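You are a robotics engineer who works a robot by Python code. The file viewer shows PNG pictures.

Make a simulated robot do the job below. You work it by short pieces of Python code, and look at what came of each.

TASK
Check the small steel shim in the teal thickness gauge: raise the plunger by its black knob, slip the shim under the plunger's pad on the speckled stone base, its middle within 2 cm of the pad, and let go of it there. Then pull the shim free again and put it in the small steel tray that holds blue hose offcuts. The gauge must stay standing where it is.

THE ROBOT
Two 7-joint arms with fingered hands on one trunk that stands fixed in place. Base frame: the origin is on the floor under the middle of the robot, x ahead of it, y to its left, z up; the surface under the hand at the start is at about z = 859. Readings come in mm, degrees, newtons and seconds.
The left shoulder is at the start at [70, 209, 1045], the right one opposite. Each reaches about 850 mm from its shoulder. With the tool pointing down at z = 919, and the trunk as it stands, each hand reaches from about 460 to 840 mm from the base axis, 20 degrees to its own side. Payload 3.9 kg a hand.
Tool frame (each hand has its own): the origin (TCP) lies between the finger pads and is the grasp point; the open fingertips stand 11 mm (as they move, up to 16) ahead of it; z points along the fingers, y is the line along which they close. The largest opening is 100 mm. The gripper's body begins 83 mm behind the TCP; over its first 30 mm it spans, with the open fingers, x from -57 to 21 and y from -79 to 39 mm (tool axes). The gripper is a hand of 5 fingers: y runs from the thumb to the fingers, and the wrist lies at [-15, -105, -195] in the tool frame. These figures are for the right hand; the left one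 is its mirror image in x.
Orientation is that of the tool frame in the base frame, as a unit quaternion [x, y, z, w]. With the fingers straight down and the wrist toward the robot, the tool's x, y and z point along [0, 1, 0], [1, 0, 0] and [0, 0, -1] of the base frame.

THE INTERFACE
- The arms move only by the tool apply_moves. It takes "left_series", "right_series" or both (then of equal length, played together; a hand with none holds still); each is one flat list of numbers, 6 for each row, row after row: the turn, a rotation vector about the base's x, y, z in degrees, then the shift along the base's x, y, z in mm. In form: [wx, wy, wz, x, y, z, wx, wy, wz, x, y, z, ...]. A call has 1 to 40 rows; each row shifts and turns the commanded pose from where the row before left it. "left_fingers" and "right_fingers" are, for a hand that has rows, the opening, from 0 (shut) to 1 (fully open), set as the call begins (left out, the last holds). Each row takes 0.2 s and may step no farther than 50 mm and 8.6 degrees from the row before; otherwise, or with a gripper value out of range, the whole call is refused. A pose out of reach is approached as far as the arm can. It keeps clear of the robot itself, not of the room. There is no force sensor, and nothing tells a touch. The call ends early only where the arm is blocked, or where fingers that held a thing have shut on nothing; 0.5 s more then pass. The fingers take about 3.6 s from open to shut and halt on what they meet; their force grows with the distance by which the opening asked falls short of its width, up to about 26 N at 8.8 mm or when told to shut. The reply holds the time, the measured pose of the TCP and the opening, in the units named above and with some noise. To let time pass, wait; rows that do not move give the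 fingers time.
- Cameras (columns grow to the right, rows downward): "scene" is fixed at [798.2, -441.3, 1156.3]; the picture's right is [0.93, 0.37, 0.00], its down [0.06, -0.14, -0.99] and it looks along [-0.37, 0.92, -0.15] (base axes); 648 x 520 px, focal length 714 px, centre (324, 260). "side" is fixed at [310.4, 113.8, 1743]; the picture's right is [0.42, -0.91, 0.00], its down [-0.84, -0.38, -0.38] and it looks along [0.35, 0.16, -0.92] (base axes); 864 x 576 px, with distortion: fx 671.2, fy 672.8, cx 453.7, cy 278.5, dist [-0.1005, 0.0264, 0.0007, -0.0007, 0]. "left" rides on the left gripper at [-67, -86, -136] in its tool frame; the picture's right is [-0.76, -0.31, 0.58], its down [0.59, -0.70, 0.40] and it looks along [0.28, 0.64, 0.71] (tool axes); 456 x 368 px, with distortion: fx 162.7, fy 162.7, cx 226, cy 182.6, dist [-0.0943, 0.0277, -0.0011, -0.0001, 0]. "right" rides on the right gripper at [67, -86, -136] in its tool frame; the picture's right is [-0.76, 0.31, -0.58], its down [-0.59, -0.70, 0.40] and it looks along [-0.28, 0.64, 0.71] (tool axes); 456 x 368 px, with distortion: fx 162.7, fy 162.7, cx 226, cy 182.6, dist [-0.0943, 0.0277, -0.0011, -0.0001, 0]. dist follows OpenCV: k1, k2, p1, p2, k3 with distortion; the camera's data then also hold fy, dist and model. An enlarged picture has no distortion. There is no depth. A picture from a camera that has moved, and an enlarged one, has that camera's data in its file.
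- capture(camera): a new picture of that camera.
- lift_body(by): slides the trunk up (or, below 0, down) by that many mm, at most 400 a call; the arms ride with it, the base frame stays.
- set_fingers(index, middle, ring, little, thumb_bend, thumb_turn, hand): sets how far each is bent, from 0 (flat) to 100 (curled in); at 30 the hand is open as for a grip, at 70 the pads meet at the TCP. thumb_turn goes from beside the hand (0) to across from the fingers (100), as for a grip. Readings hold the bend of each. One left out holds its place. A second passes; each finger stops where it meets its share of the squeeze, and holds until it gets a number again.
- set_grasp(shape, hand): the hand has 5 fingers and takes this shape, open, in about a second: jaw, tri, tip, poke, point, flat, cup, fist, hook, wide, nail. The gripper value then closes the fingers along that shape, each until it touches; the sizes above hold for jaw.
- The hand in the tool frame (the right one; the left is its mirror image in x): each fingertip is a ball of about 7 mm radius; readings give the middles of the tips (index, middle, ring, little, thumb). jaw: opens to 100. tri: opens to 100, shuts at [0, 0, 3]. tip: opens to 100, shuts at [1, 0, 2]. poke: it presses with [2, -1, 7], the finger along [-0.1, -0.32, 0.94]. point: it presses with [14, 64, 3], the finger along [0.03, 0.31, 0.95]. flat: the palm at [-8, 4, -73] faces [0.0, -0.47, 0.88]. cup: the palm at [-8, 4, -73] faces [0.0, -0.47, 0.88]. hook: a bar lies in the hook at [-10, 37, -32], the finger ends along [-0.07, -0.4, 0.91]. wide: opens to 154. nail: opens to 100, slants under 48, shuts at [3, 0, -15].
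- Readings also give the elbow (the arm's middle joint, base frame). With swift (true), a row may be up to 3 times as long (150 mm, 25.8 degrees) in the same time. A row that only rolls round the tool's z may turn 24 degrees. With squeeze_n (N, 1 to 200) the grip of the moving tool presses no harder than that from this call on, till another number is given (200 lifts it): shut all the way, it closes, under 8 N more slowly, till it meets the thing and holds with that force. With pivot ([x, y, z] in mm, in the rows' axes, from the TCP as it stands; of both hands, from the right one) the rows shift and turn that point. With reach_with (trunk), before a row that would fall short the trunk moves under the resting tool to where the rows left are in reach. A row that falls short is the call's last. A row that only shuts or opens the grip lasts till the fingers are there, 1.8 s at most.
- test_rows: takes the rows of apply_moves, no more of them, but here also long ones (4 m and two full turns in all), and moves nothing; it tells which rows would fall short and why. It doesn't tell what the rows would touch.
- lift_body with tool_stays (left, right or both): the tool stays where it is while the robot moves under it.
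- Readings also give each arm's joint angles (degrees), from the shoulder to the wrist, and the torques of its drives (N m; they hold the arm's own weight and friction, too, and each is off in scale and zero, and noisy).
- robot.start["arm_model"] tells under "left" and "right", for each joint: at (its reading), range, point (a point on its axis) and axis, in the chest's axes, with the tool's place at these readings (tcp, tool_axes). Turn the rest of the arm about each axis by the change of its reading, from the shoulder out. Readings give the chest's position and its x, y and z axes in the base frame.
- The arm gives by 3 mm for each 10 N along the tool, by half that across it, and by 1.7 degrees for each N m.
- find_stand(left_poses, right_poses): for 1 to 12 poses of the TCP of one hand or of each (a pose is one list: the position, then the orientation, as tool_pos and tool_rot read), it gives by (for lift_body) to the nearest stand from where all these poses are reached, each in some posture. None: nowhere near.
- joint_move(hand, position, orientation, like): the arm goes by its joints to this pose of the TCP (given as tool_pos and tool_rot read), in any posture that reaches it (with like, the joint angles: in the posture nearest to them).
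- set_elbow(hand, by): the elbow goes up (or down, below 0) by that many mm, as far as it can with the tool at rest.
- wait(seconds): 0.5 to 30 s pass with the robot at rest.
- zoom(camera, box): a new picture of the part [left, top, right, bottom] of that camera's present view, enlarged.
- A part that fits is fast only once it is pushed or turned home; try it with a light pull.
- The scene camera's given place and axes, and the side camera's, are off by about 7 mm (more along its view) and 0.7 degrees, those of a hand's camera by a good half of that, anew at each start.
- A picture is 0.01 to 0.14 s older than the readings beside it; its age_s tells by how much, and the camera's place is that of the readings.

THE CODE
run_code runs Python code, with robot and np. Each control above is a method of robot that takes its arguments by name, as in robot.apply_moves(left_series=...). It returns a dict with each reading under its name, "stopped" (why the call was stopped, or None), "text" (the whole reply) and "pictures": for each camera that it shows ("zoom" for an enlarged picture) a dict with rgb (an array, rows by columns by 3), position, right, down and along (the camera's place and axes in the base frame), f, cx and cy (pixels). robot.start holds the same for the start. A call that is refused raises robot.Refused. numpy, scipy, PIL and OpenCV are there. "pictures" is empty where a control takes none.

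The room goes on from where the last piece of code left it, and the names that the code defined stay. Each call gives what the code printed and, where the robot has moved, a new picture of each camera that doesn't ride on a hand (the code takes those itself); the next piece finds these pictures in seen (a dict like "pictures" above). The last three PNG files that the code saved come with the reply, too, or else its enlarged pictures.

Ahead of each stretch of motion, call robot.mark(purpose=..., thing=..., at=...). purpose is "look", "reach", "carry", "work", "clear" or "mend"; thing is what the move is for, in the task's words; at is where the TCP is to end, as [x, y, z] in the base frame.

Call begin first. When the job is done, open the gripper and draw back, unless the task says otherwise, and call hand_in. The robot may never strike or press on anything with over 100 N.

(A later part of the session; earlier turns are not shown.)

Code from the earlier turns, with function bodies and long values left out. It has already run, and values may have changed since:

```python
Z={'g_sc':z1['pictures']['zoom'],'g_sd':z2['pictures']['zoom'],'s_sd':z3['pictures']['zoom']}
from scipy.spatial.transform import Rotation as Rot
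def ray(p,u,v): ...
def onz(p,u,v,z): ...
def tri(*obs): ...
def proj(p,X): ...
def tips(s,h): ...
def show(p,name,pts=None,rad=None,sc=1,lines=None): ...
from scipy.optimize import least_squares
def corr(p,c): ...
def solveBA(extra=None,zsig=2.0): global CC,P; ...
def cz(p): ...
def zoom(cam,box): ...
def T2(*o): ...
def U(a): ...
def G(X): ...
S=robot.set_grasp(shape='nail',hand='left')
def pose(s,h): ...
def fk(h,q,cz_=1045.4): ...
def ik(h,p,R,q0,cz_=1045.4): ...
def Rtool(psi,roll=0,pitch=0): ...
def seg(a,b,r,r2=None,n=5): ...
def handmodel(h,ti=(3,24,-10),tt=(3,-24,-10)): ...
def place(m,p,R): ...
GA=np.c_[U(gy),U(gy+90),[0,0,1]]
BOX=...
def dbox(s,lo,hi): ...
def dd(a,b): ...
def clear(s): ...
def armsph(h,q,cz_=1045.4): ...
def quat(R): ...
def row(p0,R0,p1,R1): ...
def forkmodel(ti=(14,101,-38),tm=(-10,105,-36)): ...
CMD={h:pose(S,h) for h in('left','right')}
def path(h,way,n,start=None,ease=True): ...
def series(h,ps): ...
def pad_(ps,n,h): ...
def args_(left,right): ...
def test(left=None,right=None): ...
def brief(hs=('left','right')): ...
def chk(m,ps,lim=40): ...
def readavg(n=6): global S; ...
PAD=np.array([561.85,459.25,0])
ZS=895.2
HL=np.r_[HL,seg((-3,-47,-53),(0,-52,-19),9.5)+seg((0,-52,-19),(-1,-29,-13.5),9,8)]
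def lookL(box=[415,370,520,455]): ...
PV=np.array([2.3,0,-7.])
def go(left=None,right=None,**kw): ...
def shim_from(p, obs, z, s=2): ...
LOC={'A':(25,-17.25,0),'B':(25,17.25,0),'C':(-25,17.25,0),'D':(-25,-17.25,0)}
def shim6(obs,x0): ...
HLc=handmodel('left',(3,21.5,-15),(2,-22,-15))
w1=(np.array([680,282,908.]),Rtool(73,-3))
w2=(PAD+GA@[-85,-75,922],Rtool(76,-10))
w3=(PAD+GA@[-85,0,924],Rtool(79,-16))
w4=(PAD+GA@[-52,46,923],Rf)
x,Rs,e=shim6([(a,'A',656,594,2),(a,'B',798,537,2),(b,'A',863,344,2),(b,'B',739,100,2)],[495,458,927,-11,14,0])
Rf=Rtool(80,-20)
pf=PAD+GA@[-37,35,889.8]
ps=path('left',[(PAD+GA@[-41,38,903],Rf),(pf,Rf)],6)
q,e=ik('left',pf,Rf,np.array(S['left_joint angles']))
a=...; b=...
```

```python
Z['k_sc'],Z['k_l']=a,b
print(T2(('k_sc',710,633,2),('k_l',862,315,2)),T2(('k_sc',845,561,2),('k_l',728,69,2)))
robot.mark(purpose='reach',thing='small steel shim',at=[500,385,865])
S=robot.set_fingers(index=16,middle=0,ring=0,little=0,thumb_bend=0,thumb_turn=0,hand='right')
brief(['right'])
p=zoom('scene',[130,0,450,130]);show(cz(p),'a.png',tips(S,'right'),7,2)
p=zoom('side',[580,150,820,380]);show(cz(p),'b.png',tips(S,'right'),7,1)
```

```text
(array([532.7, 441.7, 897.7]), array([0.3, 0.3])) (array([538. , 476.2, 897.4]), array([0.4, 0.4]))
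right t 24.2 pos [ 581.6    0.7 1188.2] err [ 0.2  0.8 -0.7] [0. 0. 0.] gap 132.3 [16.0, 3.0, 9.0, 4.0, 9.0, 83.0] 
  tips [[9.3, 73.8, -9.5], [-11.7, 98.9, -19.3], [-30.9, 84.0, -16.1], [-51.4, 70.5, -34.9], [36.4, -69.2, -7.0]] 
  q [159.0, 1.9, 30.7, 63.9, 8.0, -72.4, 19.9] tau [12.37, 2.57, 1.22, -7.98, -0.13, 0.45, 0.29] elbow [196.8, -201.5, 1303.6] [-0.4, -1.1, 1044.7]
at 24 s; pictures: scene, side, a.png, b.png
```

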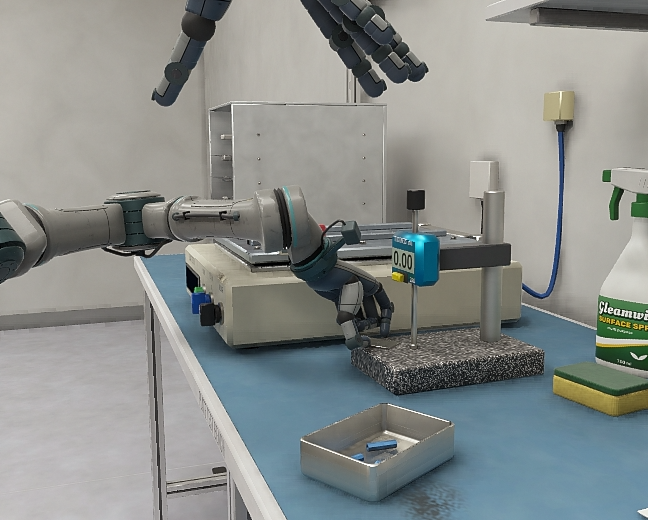

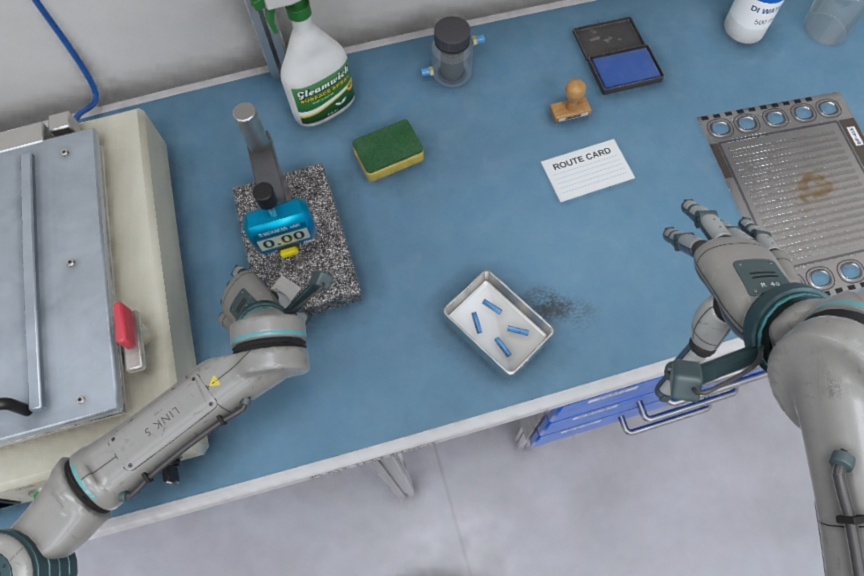

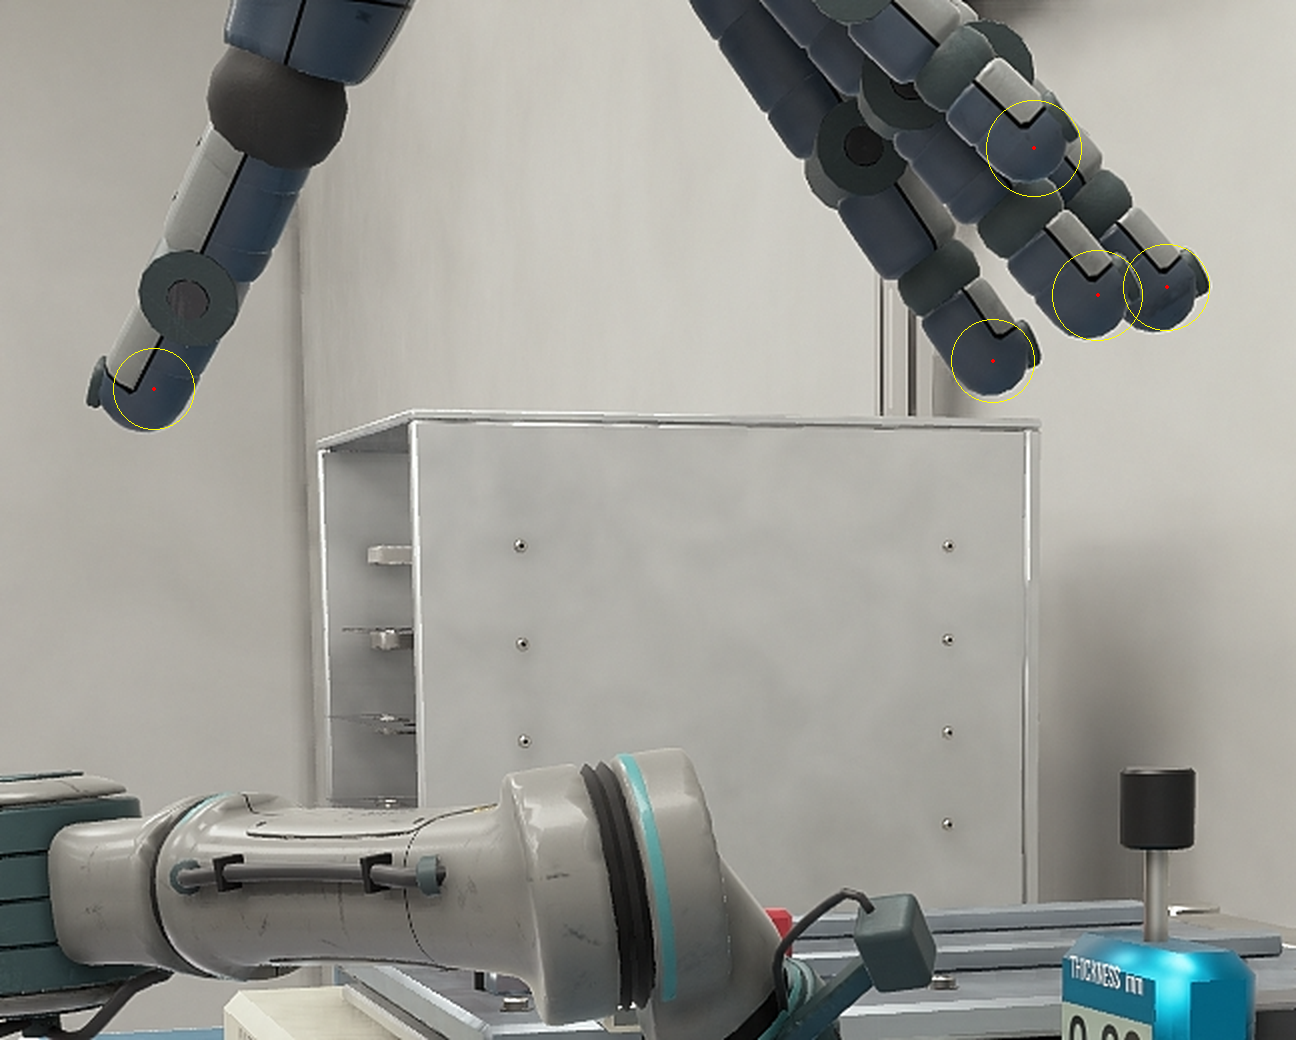

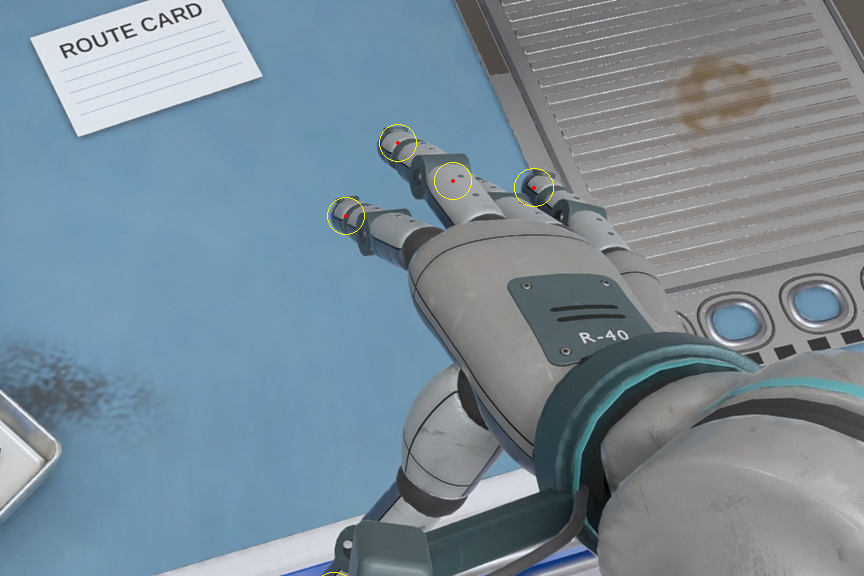

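```python
SC=np.array([510.6,462.7,897.7]);SY=-8.7
Rk=Rtool(60,0);pk=PAD+[0,0,1083.5]-Rk@np.array([-2.5,-0.4,0])
wl=[(PAD+GA@[-50,50,950],Rtool(77,-18)),(PAD+GA@[-42,58,1050],Rtool(68,-8)),(pk+42*U(150)+[0,0,3],Rtool(61,-1)),(pk,Rk)]
psl=path('left',wl,14);chk(HL,psl)
IT=np.array(S['right_fingertips'][0]);Rp=Rtool(68,0,-23)
F0=SC+10*U(SY)-9*U(SY+90)
st=F0-95*U(85)+[0,0,105]-Rp@IT
psr=path('right',[(st,Rp)],14)
ql=np.array(S['left_joint angles']);qr=np.array(S['right_joint angles']);out=[]
HRp=forkmodel(IT,(-12,99,-19))
for A,B in zip(psl,psr):
    ql,_=ik('left',*A,ql);qr,_=ik('right',*B,qr)
    out.append(round(dd(np.r_[place(HL,*A),armsph('left',ql)],np.r_[place(HRp,*B),armsph('right',qr)])))
print(out,ql,qr)
if test(left=psl,right=psr) and min(out)>30:
    robot.mark(purpose='reach',thing="plunger's black knob",at=pk.tolist())
    go(left=psl,right=psr)
    a,b=lookL([360,150,468,237]);print(tips(S,'left')[[0,4]])
```

```text
{'head': np.float64(19.5), 'btn': np.float64(35.8), 'stem': np.float64(21.4), 'knob': np.float64(1.5), 'stone': np.float64(10.0)}
[308, 308, 290, 258, 223, 192, 169, 156, 152, 146, 123, 100, 84, 78] [ 137.7   61.6   64.1   81.7  -65.1 -122.8  111.5] [131.3  -6.6  55.7  83.4 -14.9  -7.5 -22. ]
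['every row is in reach']
["left joints allow a turn about the tool's z of: [120.0, -70.0]", "right joints allow a turn about the tool's z of: [10.0, -70.0]"]
left t 27.5 pos [ 562.   460.9 1083.2] err [ 2.1  0.1 -0.3] [-0.1  0.  -0.1] gap 42.6 [63.0, 91.0, 94.0, 96.0, 43.0, 100.0] 
  tips [[-0.9, 29.2, -14.5], [9.4, -12.0, -33.5], [24.7, -17.4, -40.7], [32.6, -16.8, -48.6], [-1.3, -27.9, -14.3]] 
  q [137.0, 61.3, 64.9, 80.9, -65.3, -122.7, 110.9] tau [14.3, -7.93, 7.06, -1.25, -0.72, -0.19, -0.09] elbow [189.7, 449.0, 1153.2] [-0.4, -1.2, 1044.9]
right t 27.5 pos [495.9 293.8 964.4] err [ 0.5 -0.8 -0.7] [ 0. -0.  0.] gap 155.2 [16.0, 0.0, 0.0, 0.0, 10.0, 3.0] 
  tips [[9.3, 73.8, -9.5], [-11.8, 101.4, -21.8], [-32.6, 93.5, -26.7], [-53.1, 72.8, -38.9], [108.2, -40.7, -84.8]] 
  q [131.3, -6.6, 55.6, 83.4, -13.6, -7.5, -23.2] tau [12.97, 4.74, 5.05, -6.78, -0.1, 0.7, 0.31] elbow [295.2, -149.0, 1218.0] [-0.4, -1.2, 1044.9]
[[ 577.4  485.7 1097.6]
 [ 549.1  436.1 1097.6]]
at 27 s; pictures: scene, side, a.png, b.png
```

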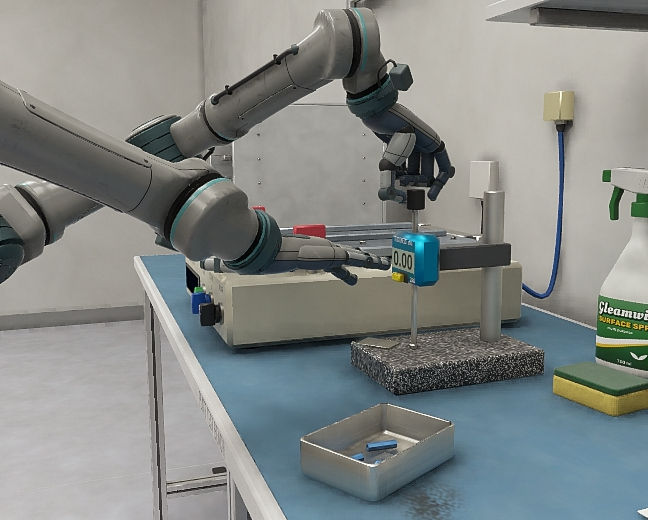

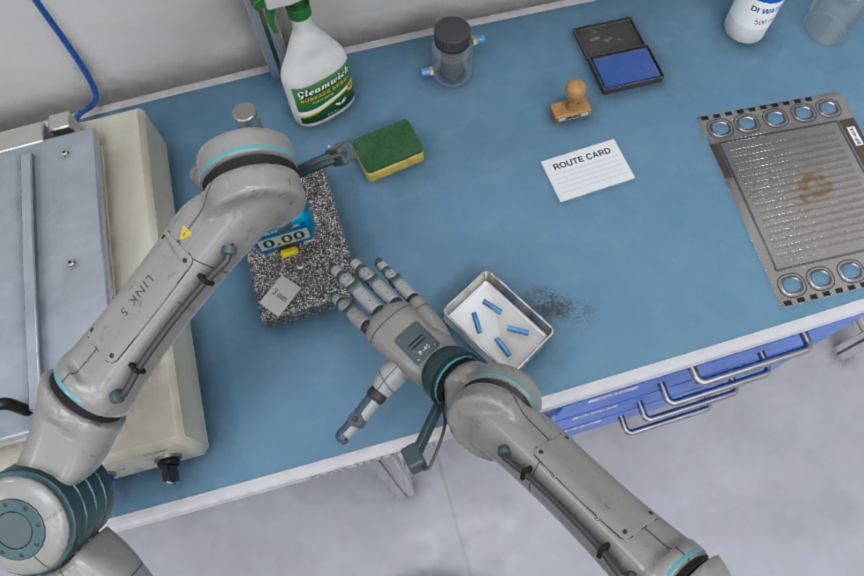

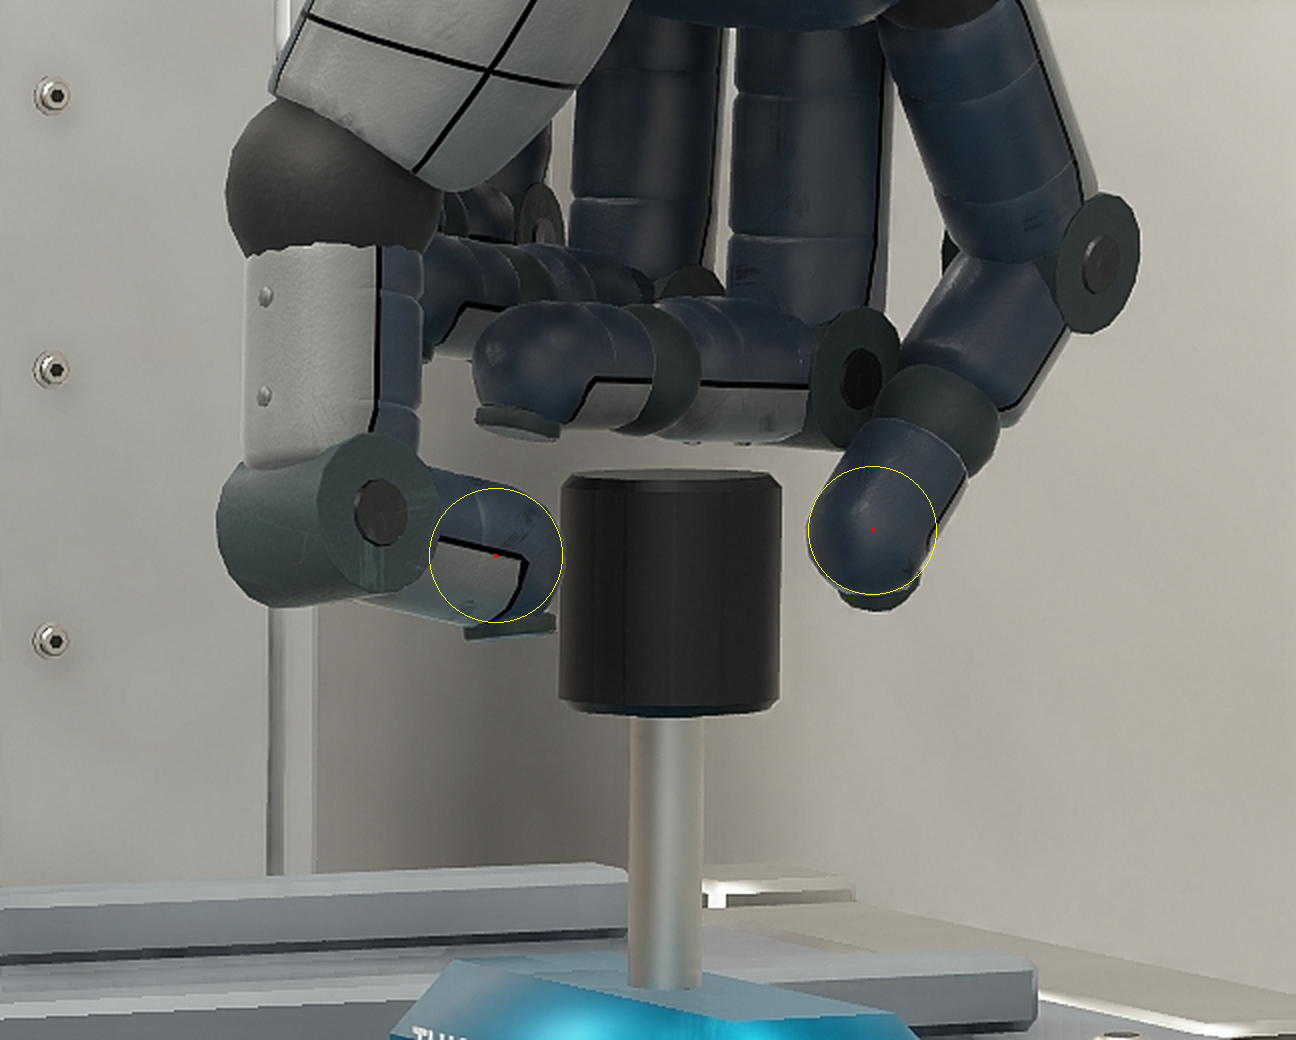

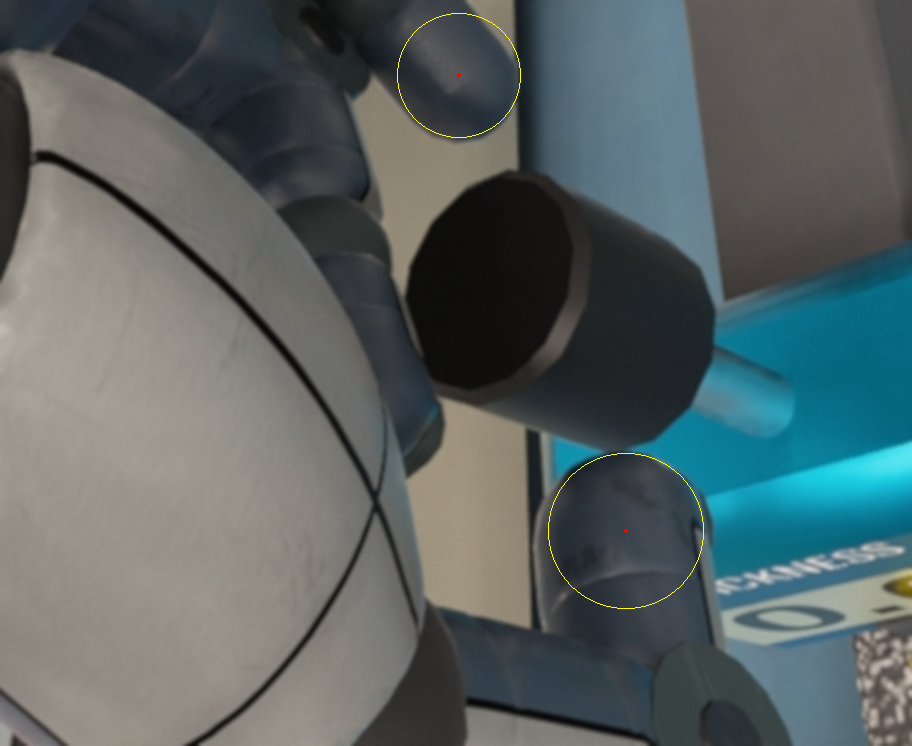

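```python
Z['k_sc'],Z['k_l']=a,b
K,e=T2(('k_sc',671,474,2),('k_l',491,281,2));pL,RL=pose(S,'left');kt=RL.T@(K-pL);print(K,e,kt)
d=RL@np.array([kt[0]+2.6,kt[1]+0.3,0]);print(d)
assert np.linalg.norm(d)<5
p,R=CMD['left'];pk=p+d+[0,0,-1]
robot.mark(purpose='reach',thing="plunger's black knob",at=pk.tolist())
go(left=[(pk,R)]*6,left_fingers=0.0,squeeze_n=10)
if 15<S['left_finger_gap']<28:
    robot.mark(purpose='work',thing="plunger's black knob",at=(pk+[0,0,10]).tolist())
    go(left=[(pk+[0,0,z],R) for z in(2,5,8,10)])
a=zoom('scene',[345,165,490,365]);show(cz(a),'a.png',sc=2)
b=zoom('left',[170,180,255,255]);show(cz(b),'b.png',sc=2)
```

```text
[ 561.7  458.9 1105. ] [0.3 0.3] [ -0.8  -1.9 -21.8]
[-2.4 -0.5  0. ]
["left joints allow a turn about the tool's z of: [120.0, -70.0]"]
left t 29.2 pos [ 559.6  461.6 1082.1] err [ 2.1  1.2 -0.4] [-0.3 -0.1 -0. ] gap 18.8 [73.0, 94.0, 96.0, 98.0, 48.0, 100.0] 
  tips [[-2.4, 15.9, -14.4], [8.5, -14.9, -37.1], [24.2, -18.5, -43.4], [31.7, -17.1, -53.6], [-3.0, -18.0, -15.0]] 
  q [137.4, 61.9, 64.6, 82.0, -65.1, -123.1, 111.6] tau [14.19, -9.03, 7.64, -1.27, -0.2, -0.03, -0.09] elbow [187.5, 450.3, 1153.6] [0.1, 0.9, 1043.5]
["left joints allow a turn about the tool's z of: [120.0, -70.0]"]
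left t 30.4 pos [ 558.7  461.3 1090.4] err [ 1.2  0.9 -2.1] [-0.3  0.1 -0.1] gap 17.8 [73.0, 100.0, 100.0, 100.0, 47.0, 100.0] 
  tips [[-2.4, 15.9, -14.4], [7.1, -15.9, -48.5], [23.3, -19.5, -53.6], [32.8, -16.9, -61.5], [-3.5, -16.2, -14.9]] 
  q [138.2, 61.0, 64.6, 80.6, -64.0, -124.0, 111.2] tau [15.39, -9.13, 7.44, -1.49, -0.38, -0.51, -0.13] elbow [189.2, 448.7, 1155.5] [0.6, 0.8, 1043.5]
at 30 s; pictures: scene, side, a.png, b.png
```

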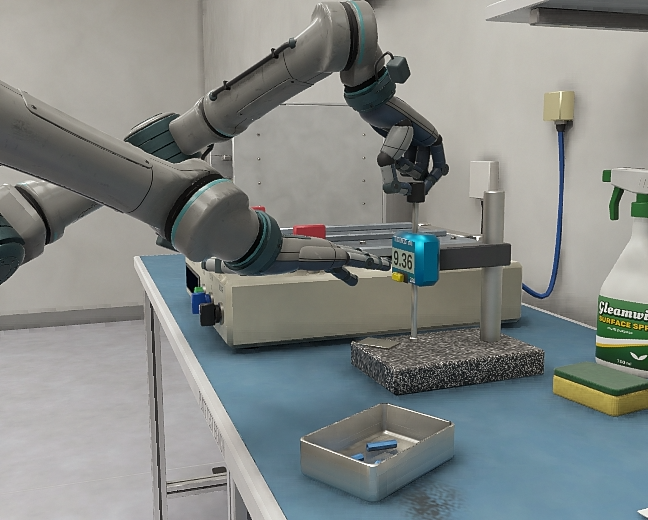

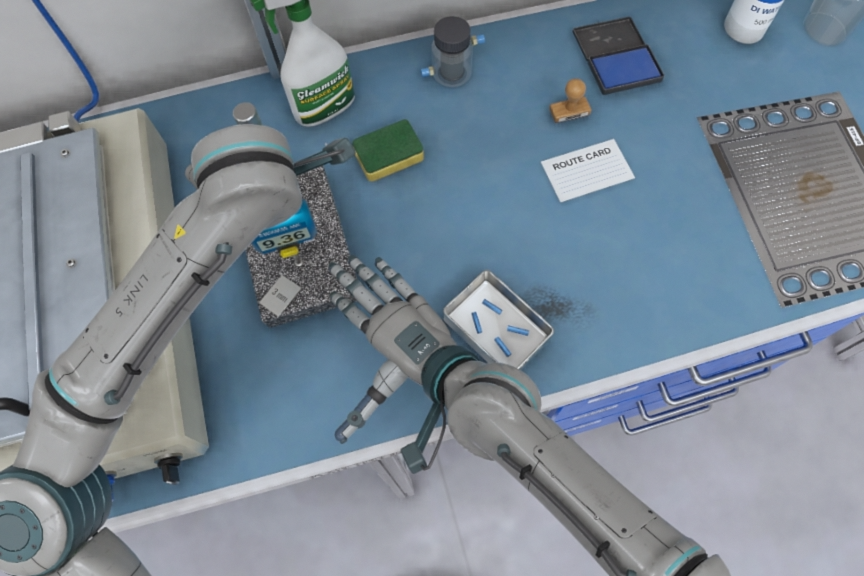

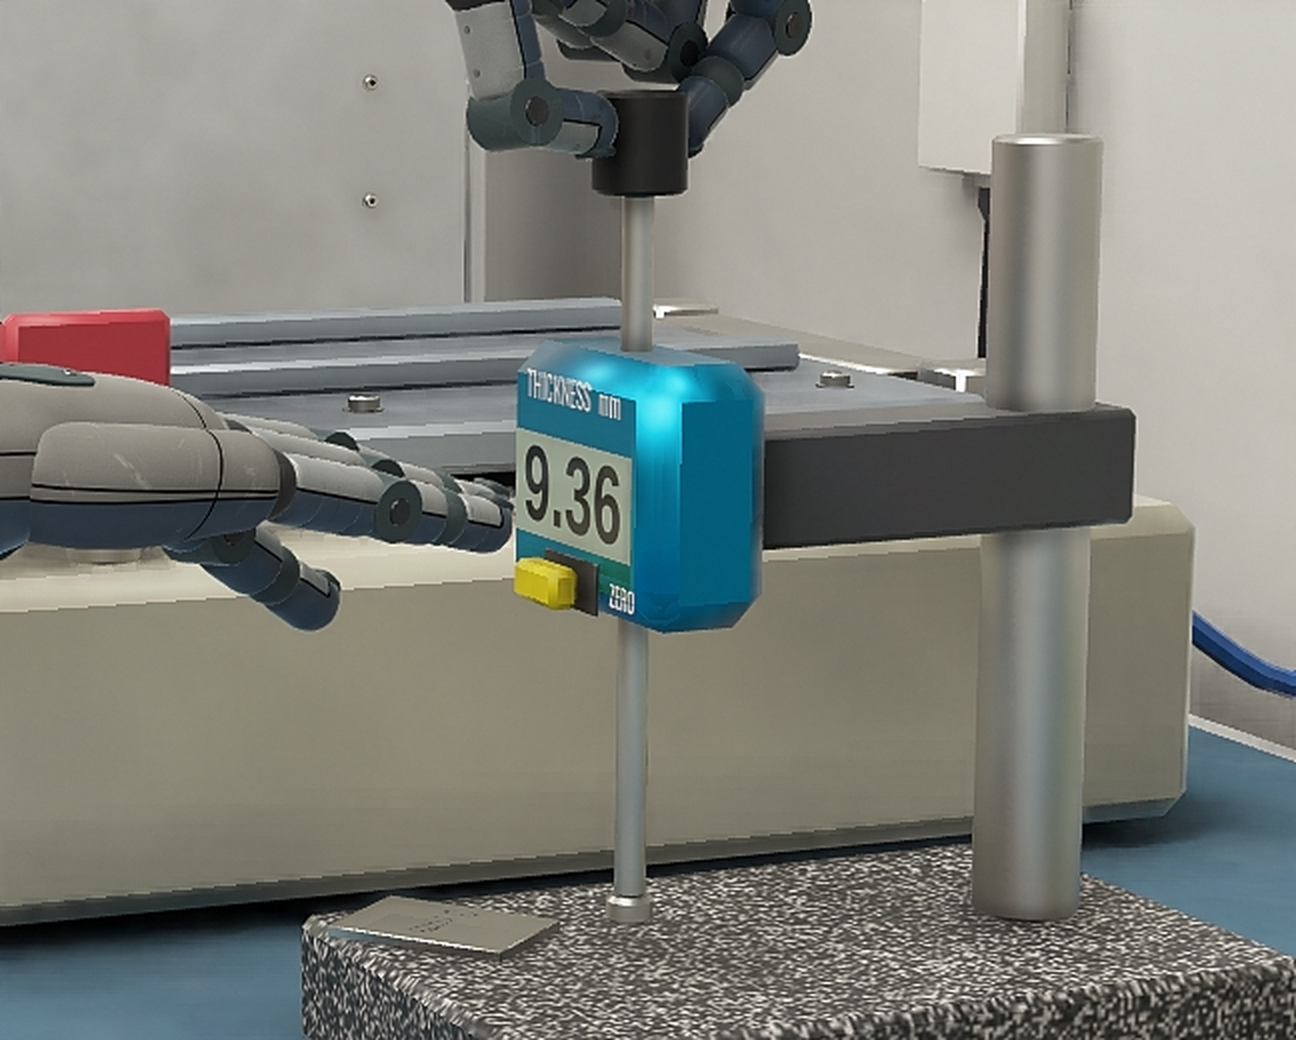

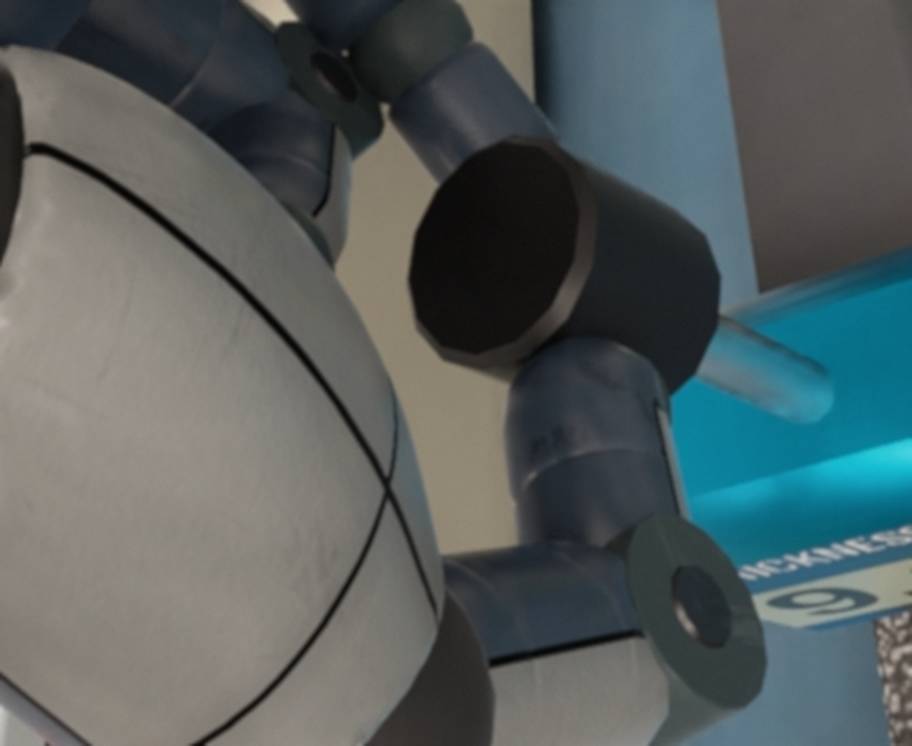

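```python
def flatmodel(s):
    t=np.array(s['right_fingertips']);m=[]
    for x in (9,-8,-25,-45): m+=seg((x,22,-83),(x*0.8-2,-55,-125),13,16,n=8)
    for i,x in enumerate((11,-9,-28,-47)): m+=seg((x,27,-81),t[i],9,7,n=10)
    m+=seg((10,-33,-100),(35,-35,-96),14,18,3)+seg((35,-35,-96),t[4],12,8,n=8)
    m+=seg((-15,-70,-148),(-15,-105,-195),38,50,4)+seg((20,-85,-150),(68,-92,-146),10)+[np.array([70,-92,-143,21])]
    return np.array(m,float)
HRf=flatmodel(S)
Rp=Rtool(66,0,-23)
FL=11*U(SY)-9.5*U(SY+90)
F0=np.r_[(SC+FL)[:2],902.3]
F1=np.r_[(PAD-7*U(SY+90)+FL)[:2],902.3];print(F0,F1)
pr0=F0-Rp@IT;pr1=F1-Rp@IT
psr=path('right',[(pr0-40*U(80)+[0,0,32],Rp),(pr0-4*U(80)+[0,0,11],Rp),(pr0,Rp)],10)
ps2=path('right',[(pr1,Rp)],8,start=psr[-1])
chk(HRf,psr+ps2)
qr=np.array(S['right_joint angles'])
for B in (psr+ps2)[::3]+[ps2[-1]]:
    qr,e=ik('right',*B,qr);print(qr,round(e,1))
if test(right=psr+ps2+[(pr1+5*U(68),Rp)]):
    robot.mark(purpose='reach',thing='small steel shim',at=pr0.tolist())
    go(right=psr)
    def lookR():
        a=zoom('scene',[340,295,448,382]);show(cz(a),'a.png',tips(S,'right')[[0]],7,2)
        b=zoom('side',[245,225,365,325]);show(cz(b),'b.png',tips(S,'right')[[0]],7,1.5)
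        return a,b
    a,b=lookR();print(tips(S,'right')[0])
```

```text
[520.  451.6 902.3] [570.2 441.3 902.3]
{'head': np.float64(29.2), 'btn': np.float64(20.7), 'stem': np.float64(-8.7), 'stone': np.float64(0.1)}
[131.   -7.6  55.1  83.  -13.7  -6.5 -23.2] 0.0
[127.9 -14.6  52.4  78.6 -13.6  -2.1 -22.9] 0.0
[119.8 -23.   52.   66.7 -49.5  -3.8  12.5] 0.1
[106.2 -23.   61.1  58.2 -78.2 -12.9  30. ] 0.0
[100.8 -21.6  66.2  54.2 -74.5 -17.1  20. ] 0.0
[ 94.4 -21.4  73.2  47.1 -69.7 -22.5   7. ] 0.0
[ 92.4 -21.9  75.7  44.  -68.  -24.5   2.5] 0.0
['every row is in reach']
["right joints allow a turn about the tool's z of: [0.0, 0.0]"]
right t 34.3 pos [500.9 390.2 864.9] err [-1.5  1.   0.2] [ 0.   0.1 -0.1] gap 154.8 [15.0, 0.0, 0.0, 0.0, 12.0, 4.0] 
  tips [[8.0, 74.9, -10.1], [-11.8, 101.4, -21.8], [-32.6, 93.5, -26.7], [-53.1, 72.8, -38.9], [107.6, -39.9, -84.6]] 
  q [92.1, -18.2, 79.4, 58.3, -97.4, -27.1, 32.1] tau [13.67, -1.34, 6.25, -0.88, -0.28, 0.41, 0.29] elbow [333.8, -93.4, 1048.5] [0.4, 0.6, 1043.8]
[520.2 452.8 903.5]
at 34 s; pictures: scene, side, a.png, b.png
```

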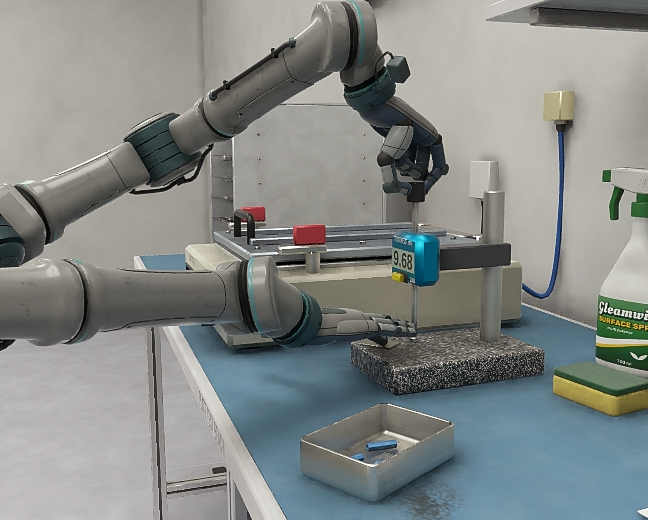

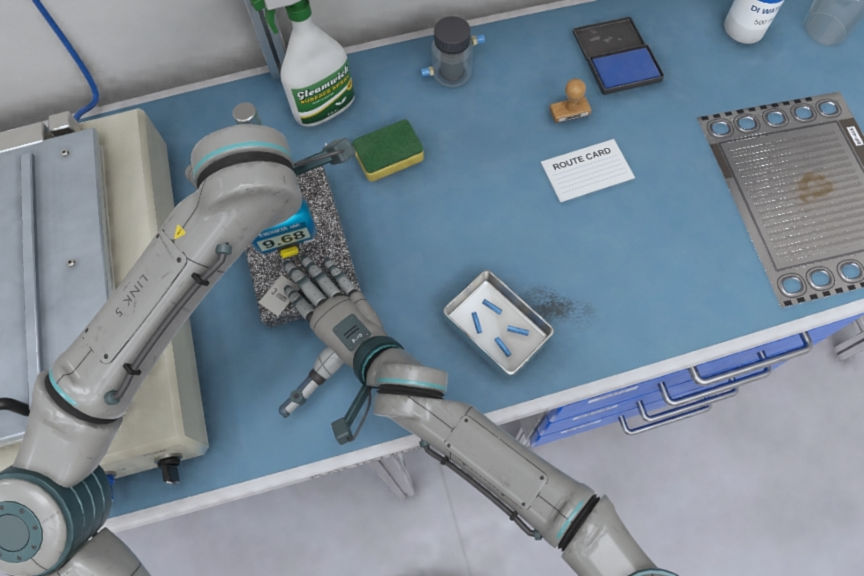

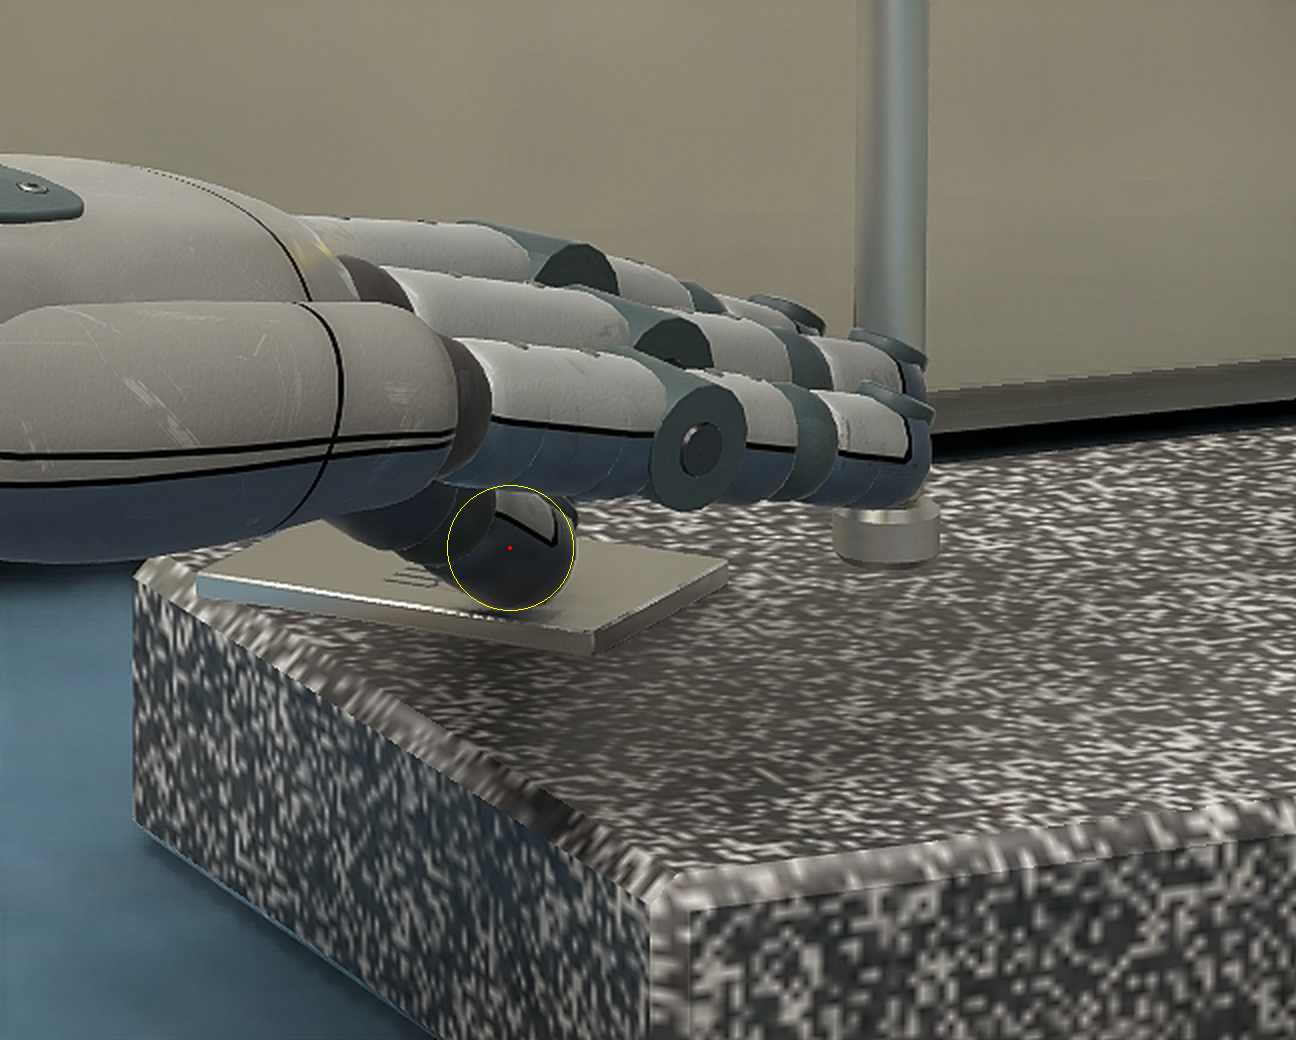

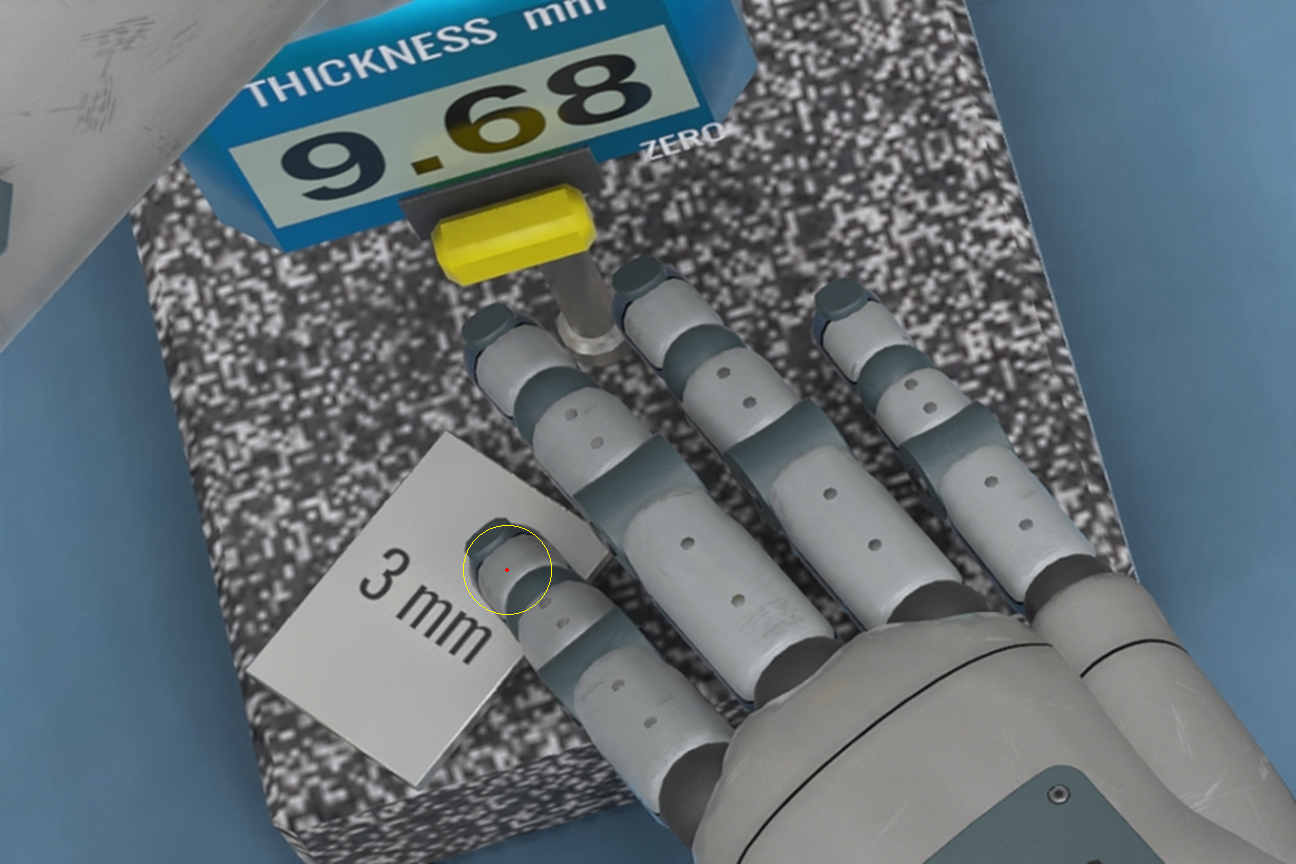

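```python
p0,Rp=CMD['right'];PB=p0+[0,0,-2.0]
def hf(f,r,z=0): return (PB+f*U(66)+r*U(-24)+[0,0,z],Rp)
psa=[hf(0,0)]+path('right',[hf(-10,2),hf(-15,10),hf(-15.5,18)],5,start=hf(0,0))
psb=path('right',[hf(-10,34),hf(2,46),hf(9,50)],6,start=psa[-1])
chk(HRf,psa[1:]+psb)
if test(right=psa+psb):
    robot.mark(purpose='work',thing='small steel shim',at=psb[-1][0].tolist())
    go(right=psa)
    a,b=lookR();print(tips(S,'right')[0])
```

```text
{'stem': np.float64(3.1), 'stone': np.float64(-1.9)}
['every row is in reach']
["right joints allow a turn about the tool's z of: [0.0, 0.0]"]
right t 36.0 pos [511.1 368.2 861.7] err [-1.5  0.5 -1. ] [ 0.2 -0.1  0.1] gap 156.6 [14.0, 0.0, 0.0, 0.0, 12.0, 4.0] 
  tips [[5.0, 76.8, -11.9], [-11.8, 101.4, -21.8], [-32.6, 93.5, -26.7], [-53.1, 72.8, -38.9], [107.6, -39.9, -84.6]] 
  q [92.8, -13.9, 78.4, 62.4, -97.4, -25.3, 31.5] tau [13.52, -0.28, 5.97, -2.02, -0.2, -0.01, 0.24] elbow [339.4, -112.7, 1052.4] [0.2, 0.6, 1043.8]
[533.2 430.4 902.9]
at 36 s; pictures: scene, side, a.png, b.png
```

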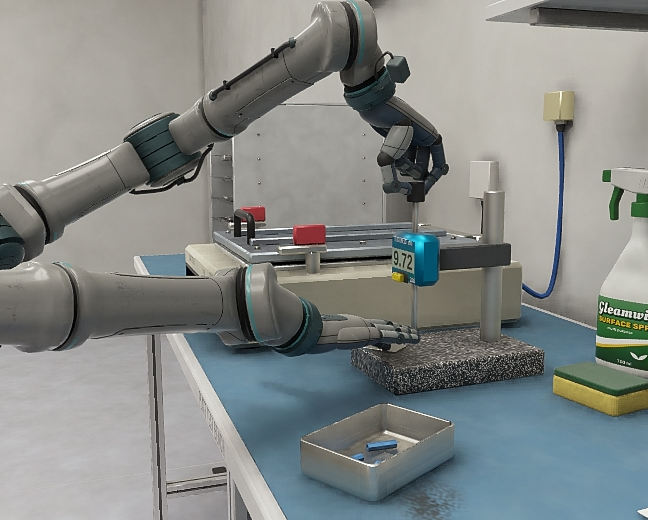

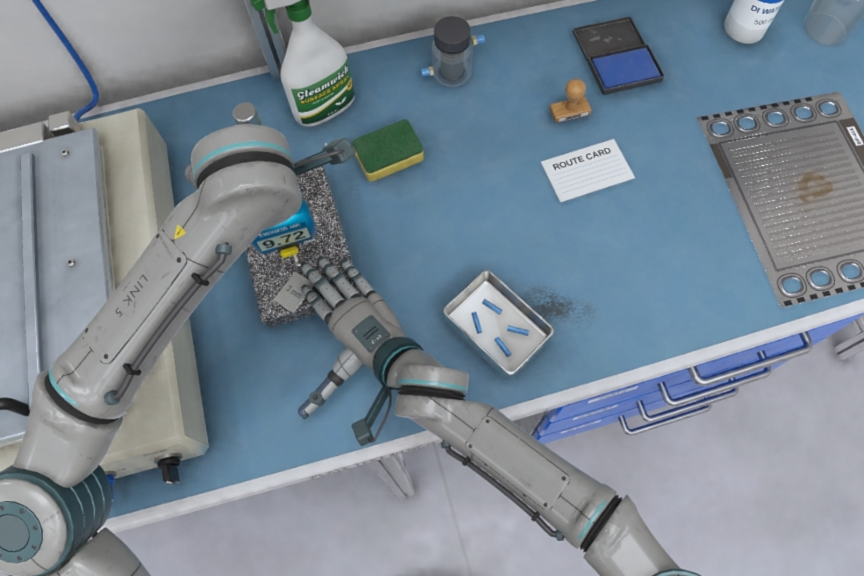

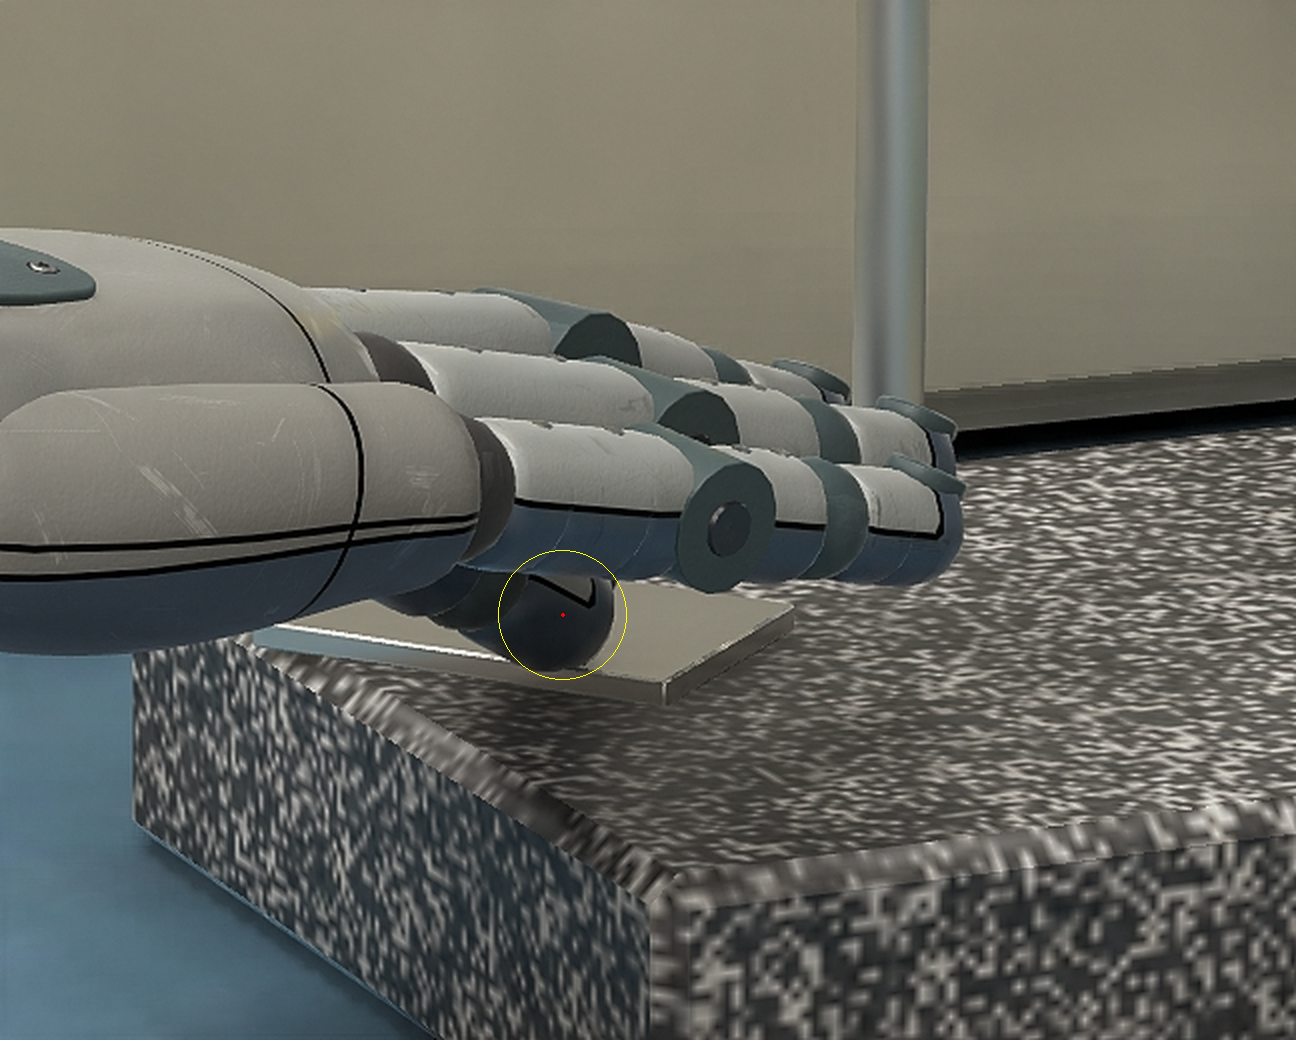

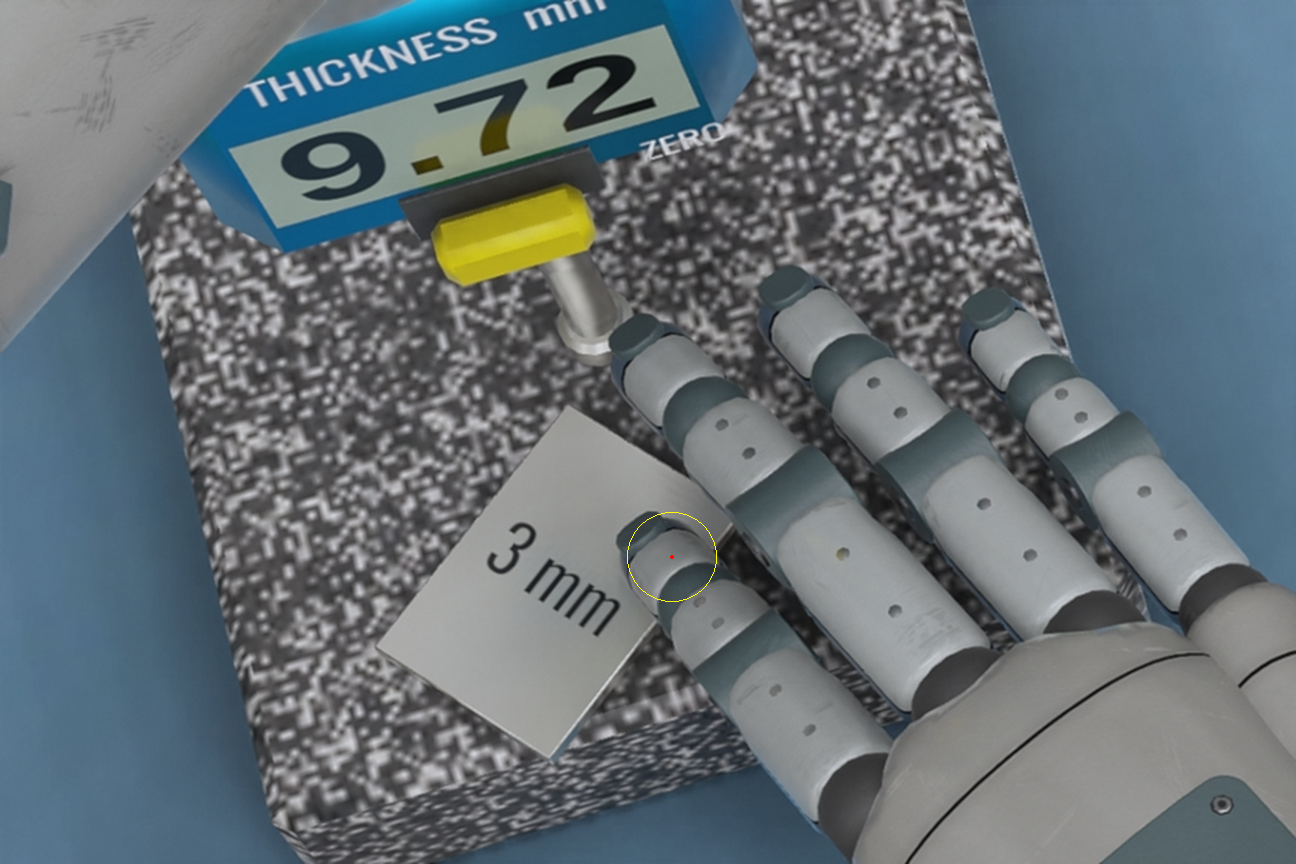

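```python
x,e=shim_from(b,{'B':(570,404),'C':(376,650),'D':(551,755)},897.7,1.5);print(x,e)
x2,e=shim_from(a,{'A':(665,682),'B':(794,606)},897.7,2);print(x2,e)
f=tips(S,'right')[0]-np.r_[x[:2],0];print('finger on shim',f@U(x[2]),f@U(x[2]+90))
need=PAD-5*U(x[2]+90)-1*U(x[2])-np.r_[x[:2],0];df,dr=need@U(66),need@U(-24);print(df,dr)
psb=path('right',[hf(-11,34),hf(0,45),hf(-15.5+df,18+dr+1)],7);chk(flatmodel(S),psb)
if test(right=psb) and df<27:
    robot.mark(purpose='work',thing='small steel shim',at=psb[-1][0].tolist())
    go(right=psb)
    a,b=lookR();print(tips(S,'right')[0])
```

```text
[524.  446.7  -7.4] 2.8460261481618545
[523.7 447.1  -8. ] 0.2983084609455773
finger on shim 11.244148311115142 -14.95696698869661
21.762438121865323 29.947650774450633
{'stem': np.float64(7.2), 'stone': np.float64(1.5)}
['every row is in reach']
["right joints allow a turn about the tool's z of: [0.0, 0.0]"]
right t 37.9 pos [550.  373.5 863.7] err [ 0.3 -1.5  1. ] [ 0.3  0.1 -0.1] gap 151.1 [14.0, 0.0, 0.0, 0.0, 12.0, 4.0] 
  tips [[15.2, 76.2, -10.9], [-11.8, 101.4, -21.8], [-32.6, 93.5, -26.7], [-53.1, 72.8, -38.9], [107.6, -39.9, -84.6]] 
  q [87.9, -19.0, 83.9, 47.7, -82.2, -28.4, 9.2] tau [14.64, -1.72, 5.97, -0.51, -0.11, 0.38, 0.29] elbow [334.5, -88.2, 1030.2] [0.4, 0.5, 1043.8]
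[563.1 439.7 903.8]
at 38 s; pictures: scene, side, a.png, b.png
```

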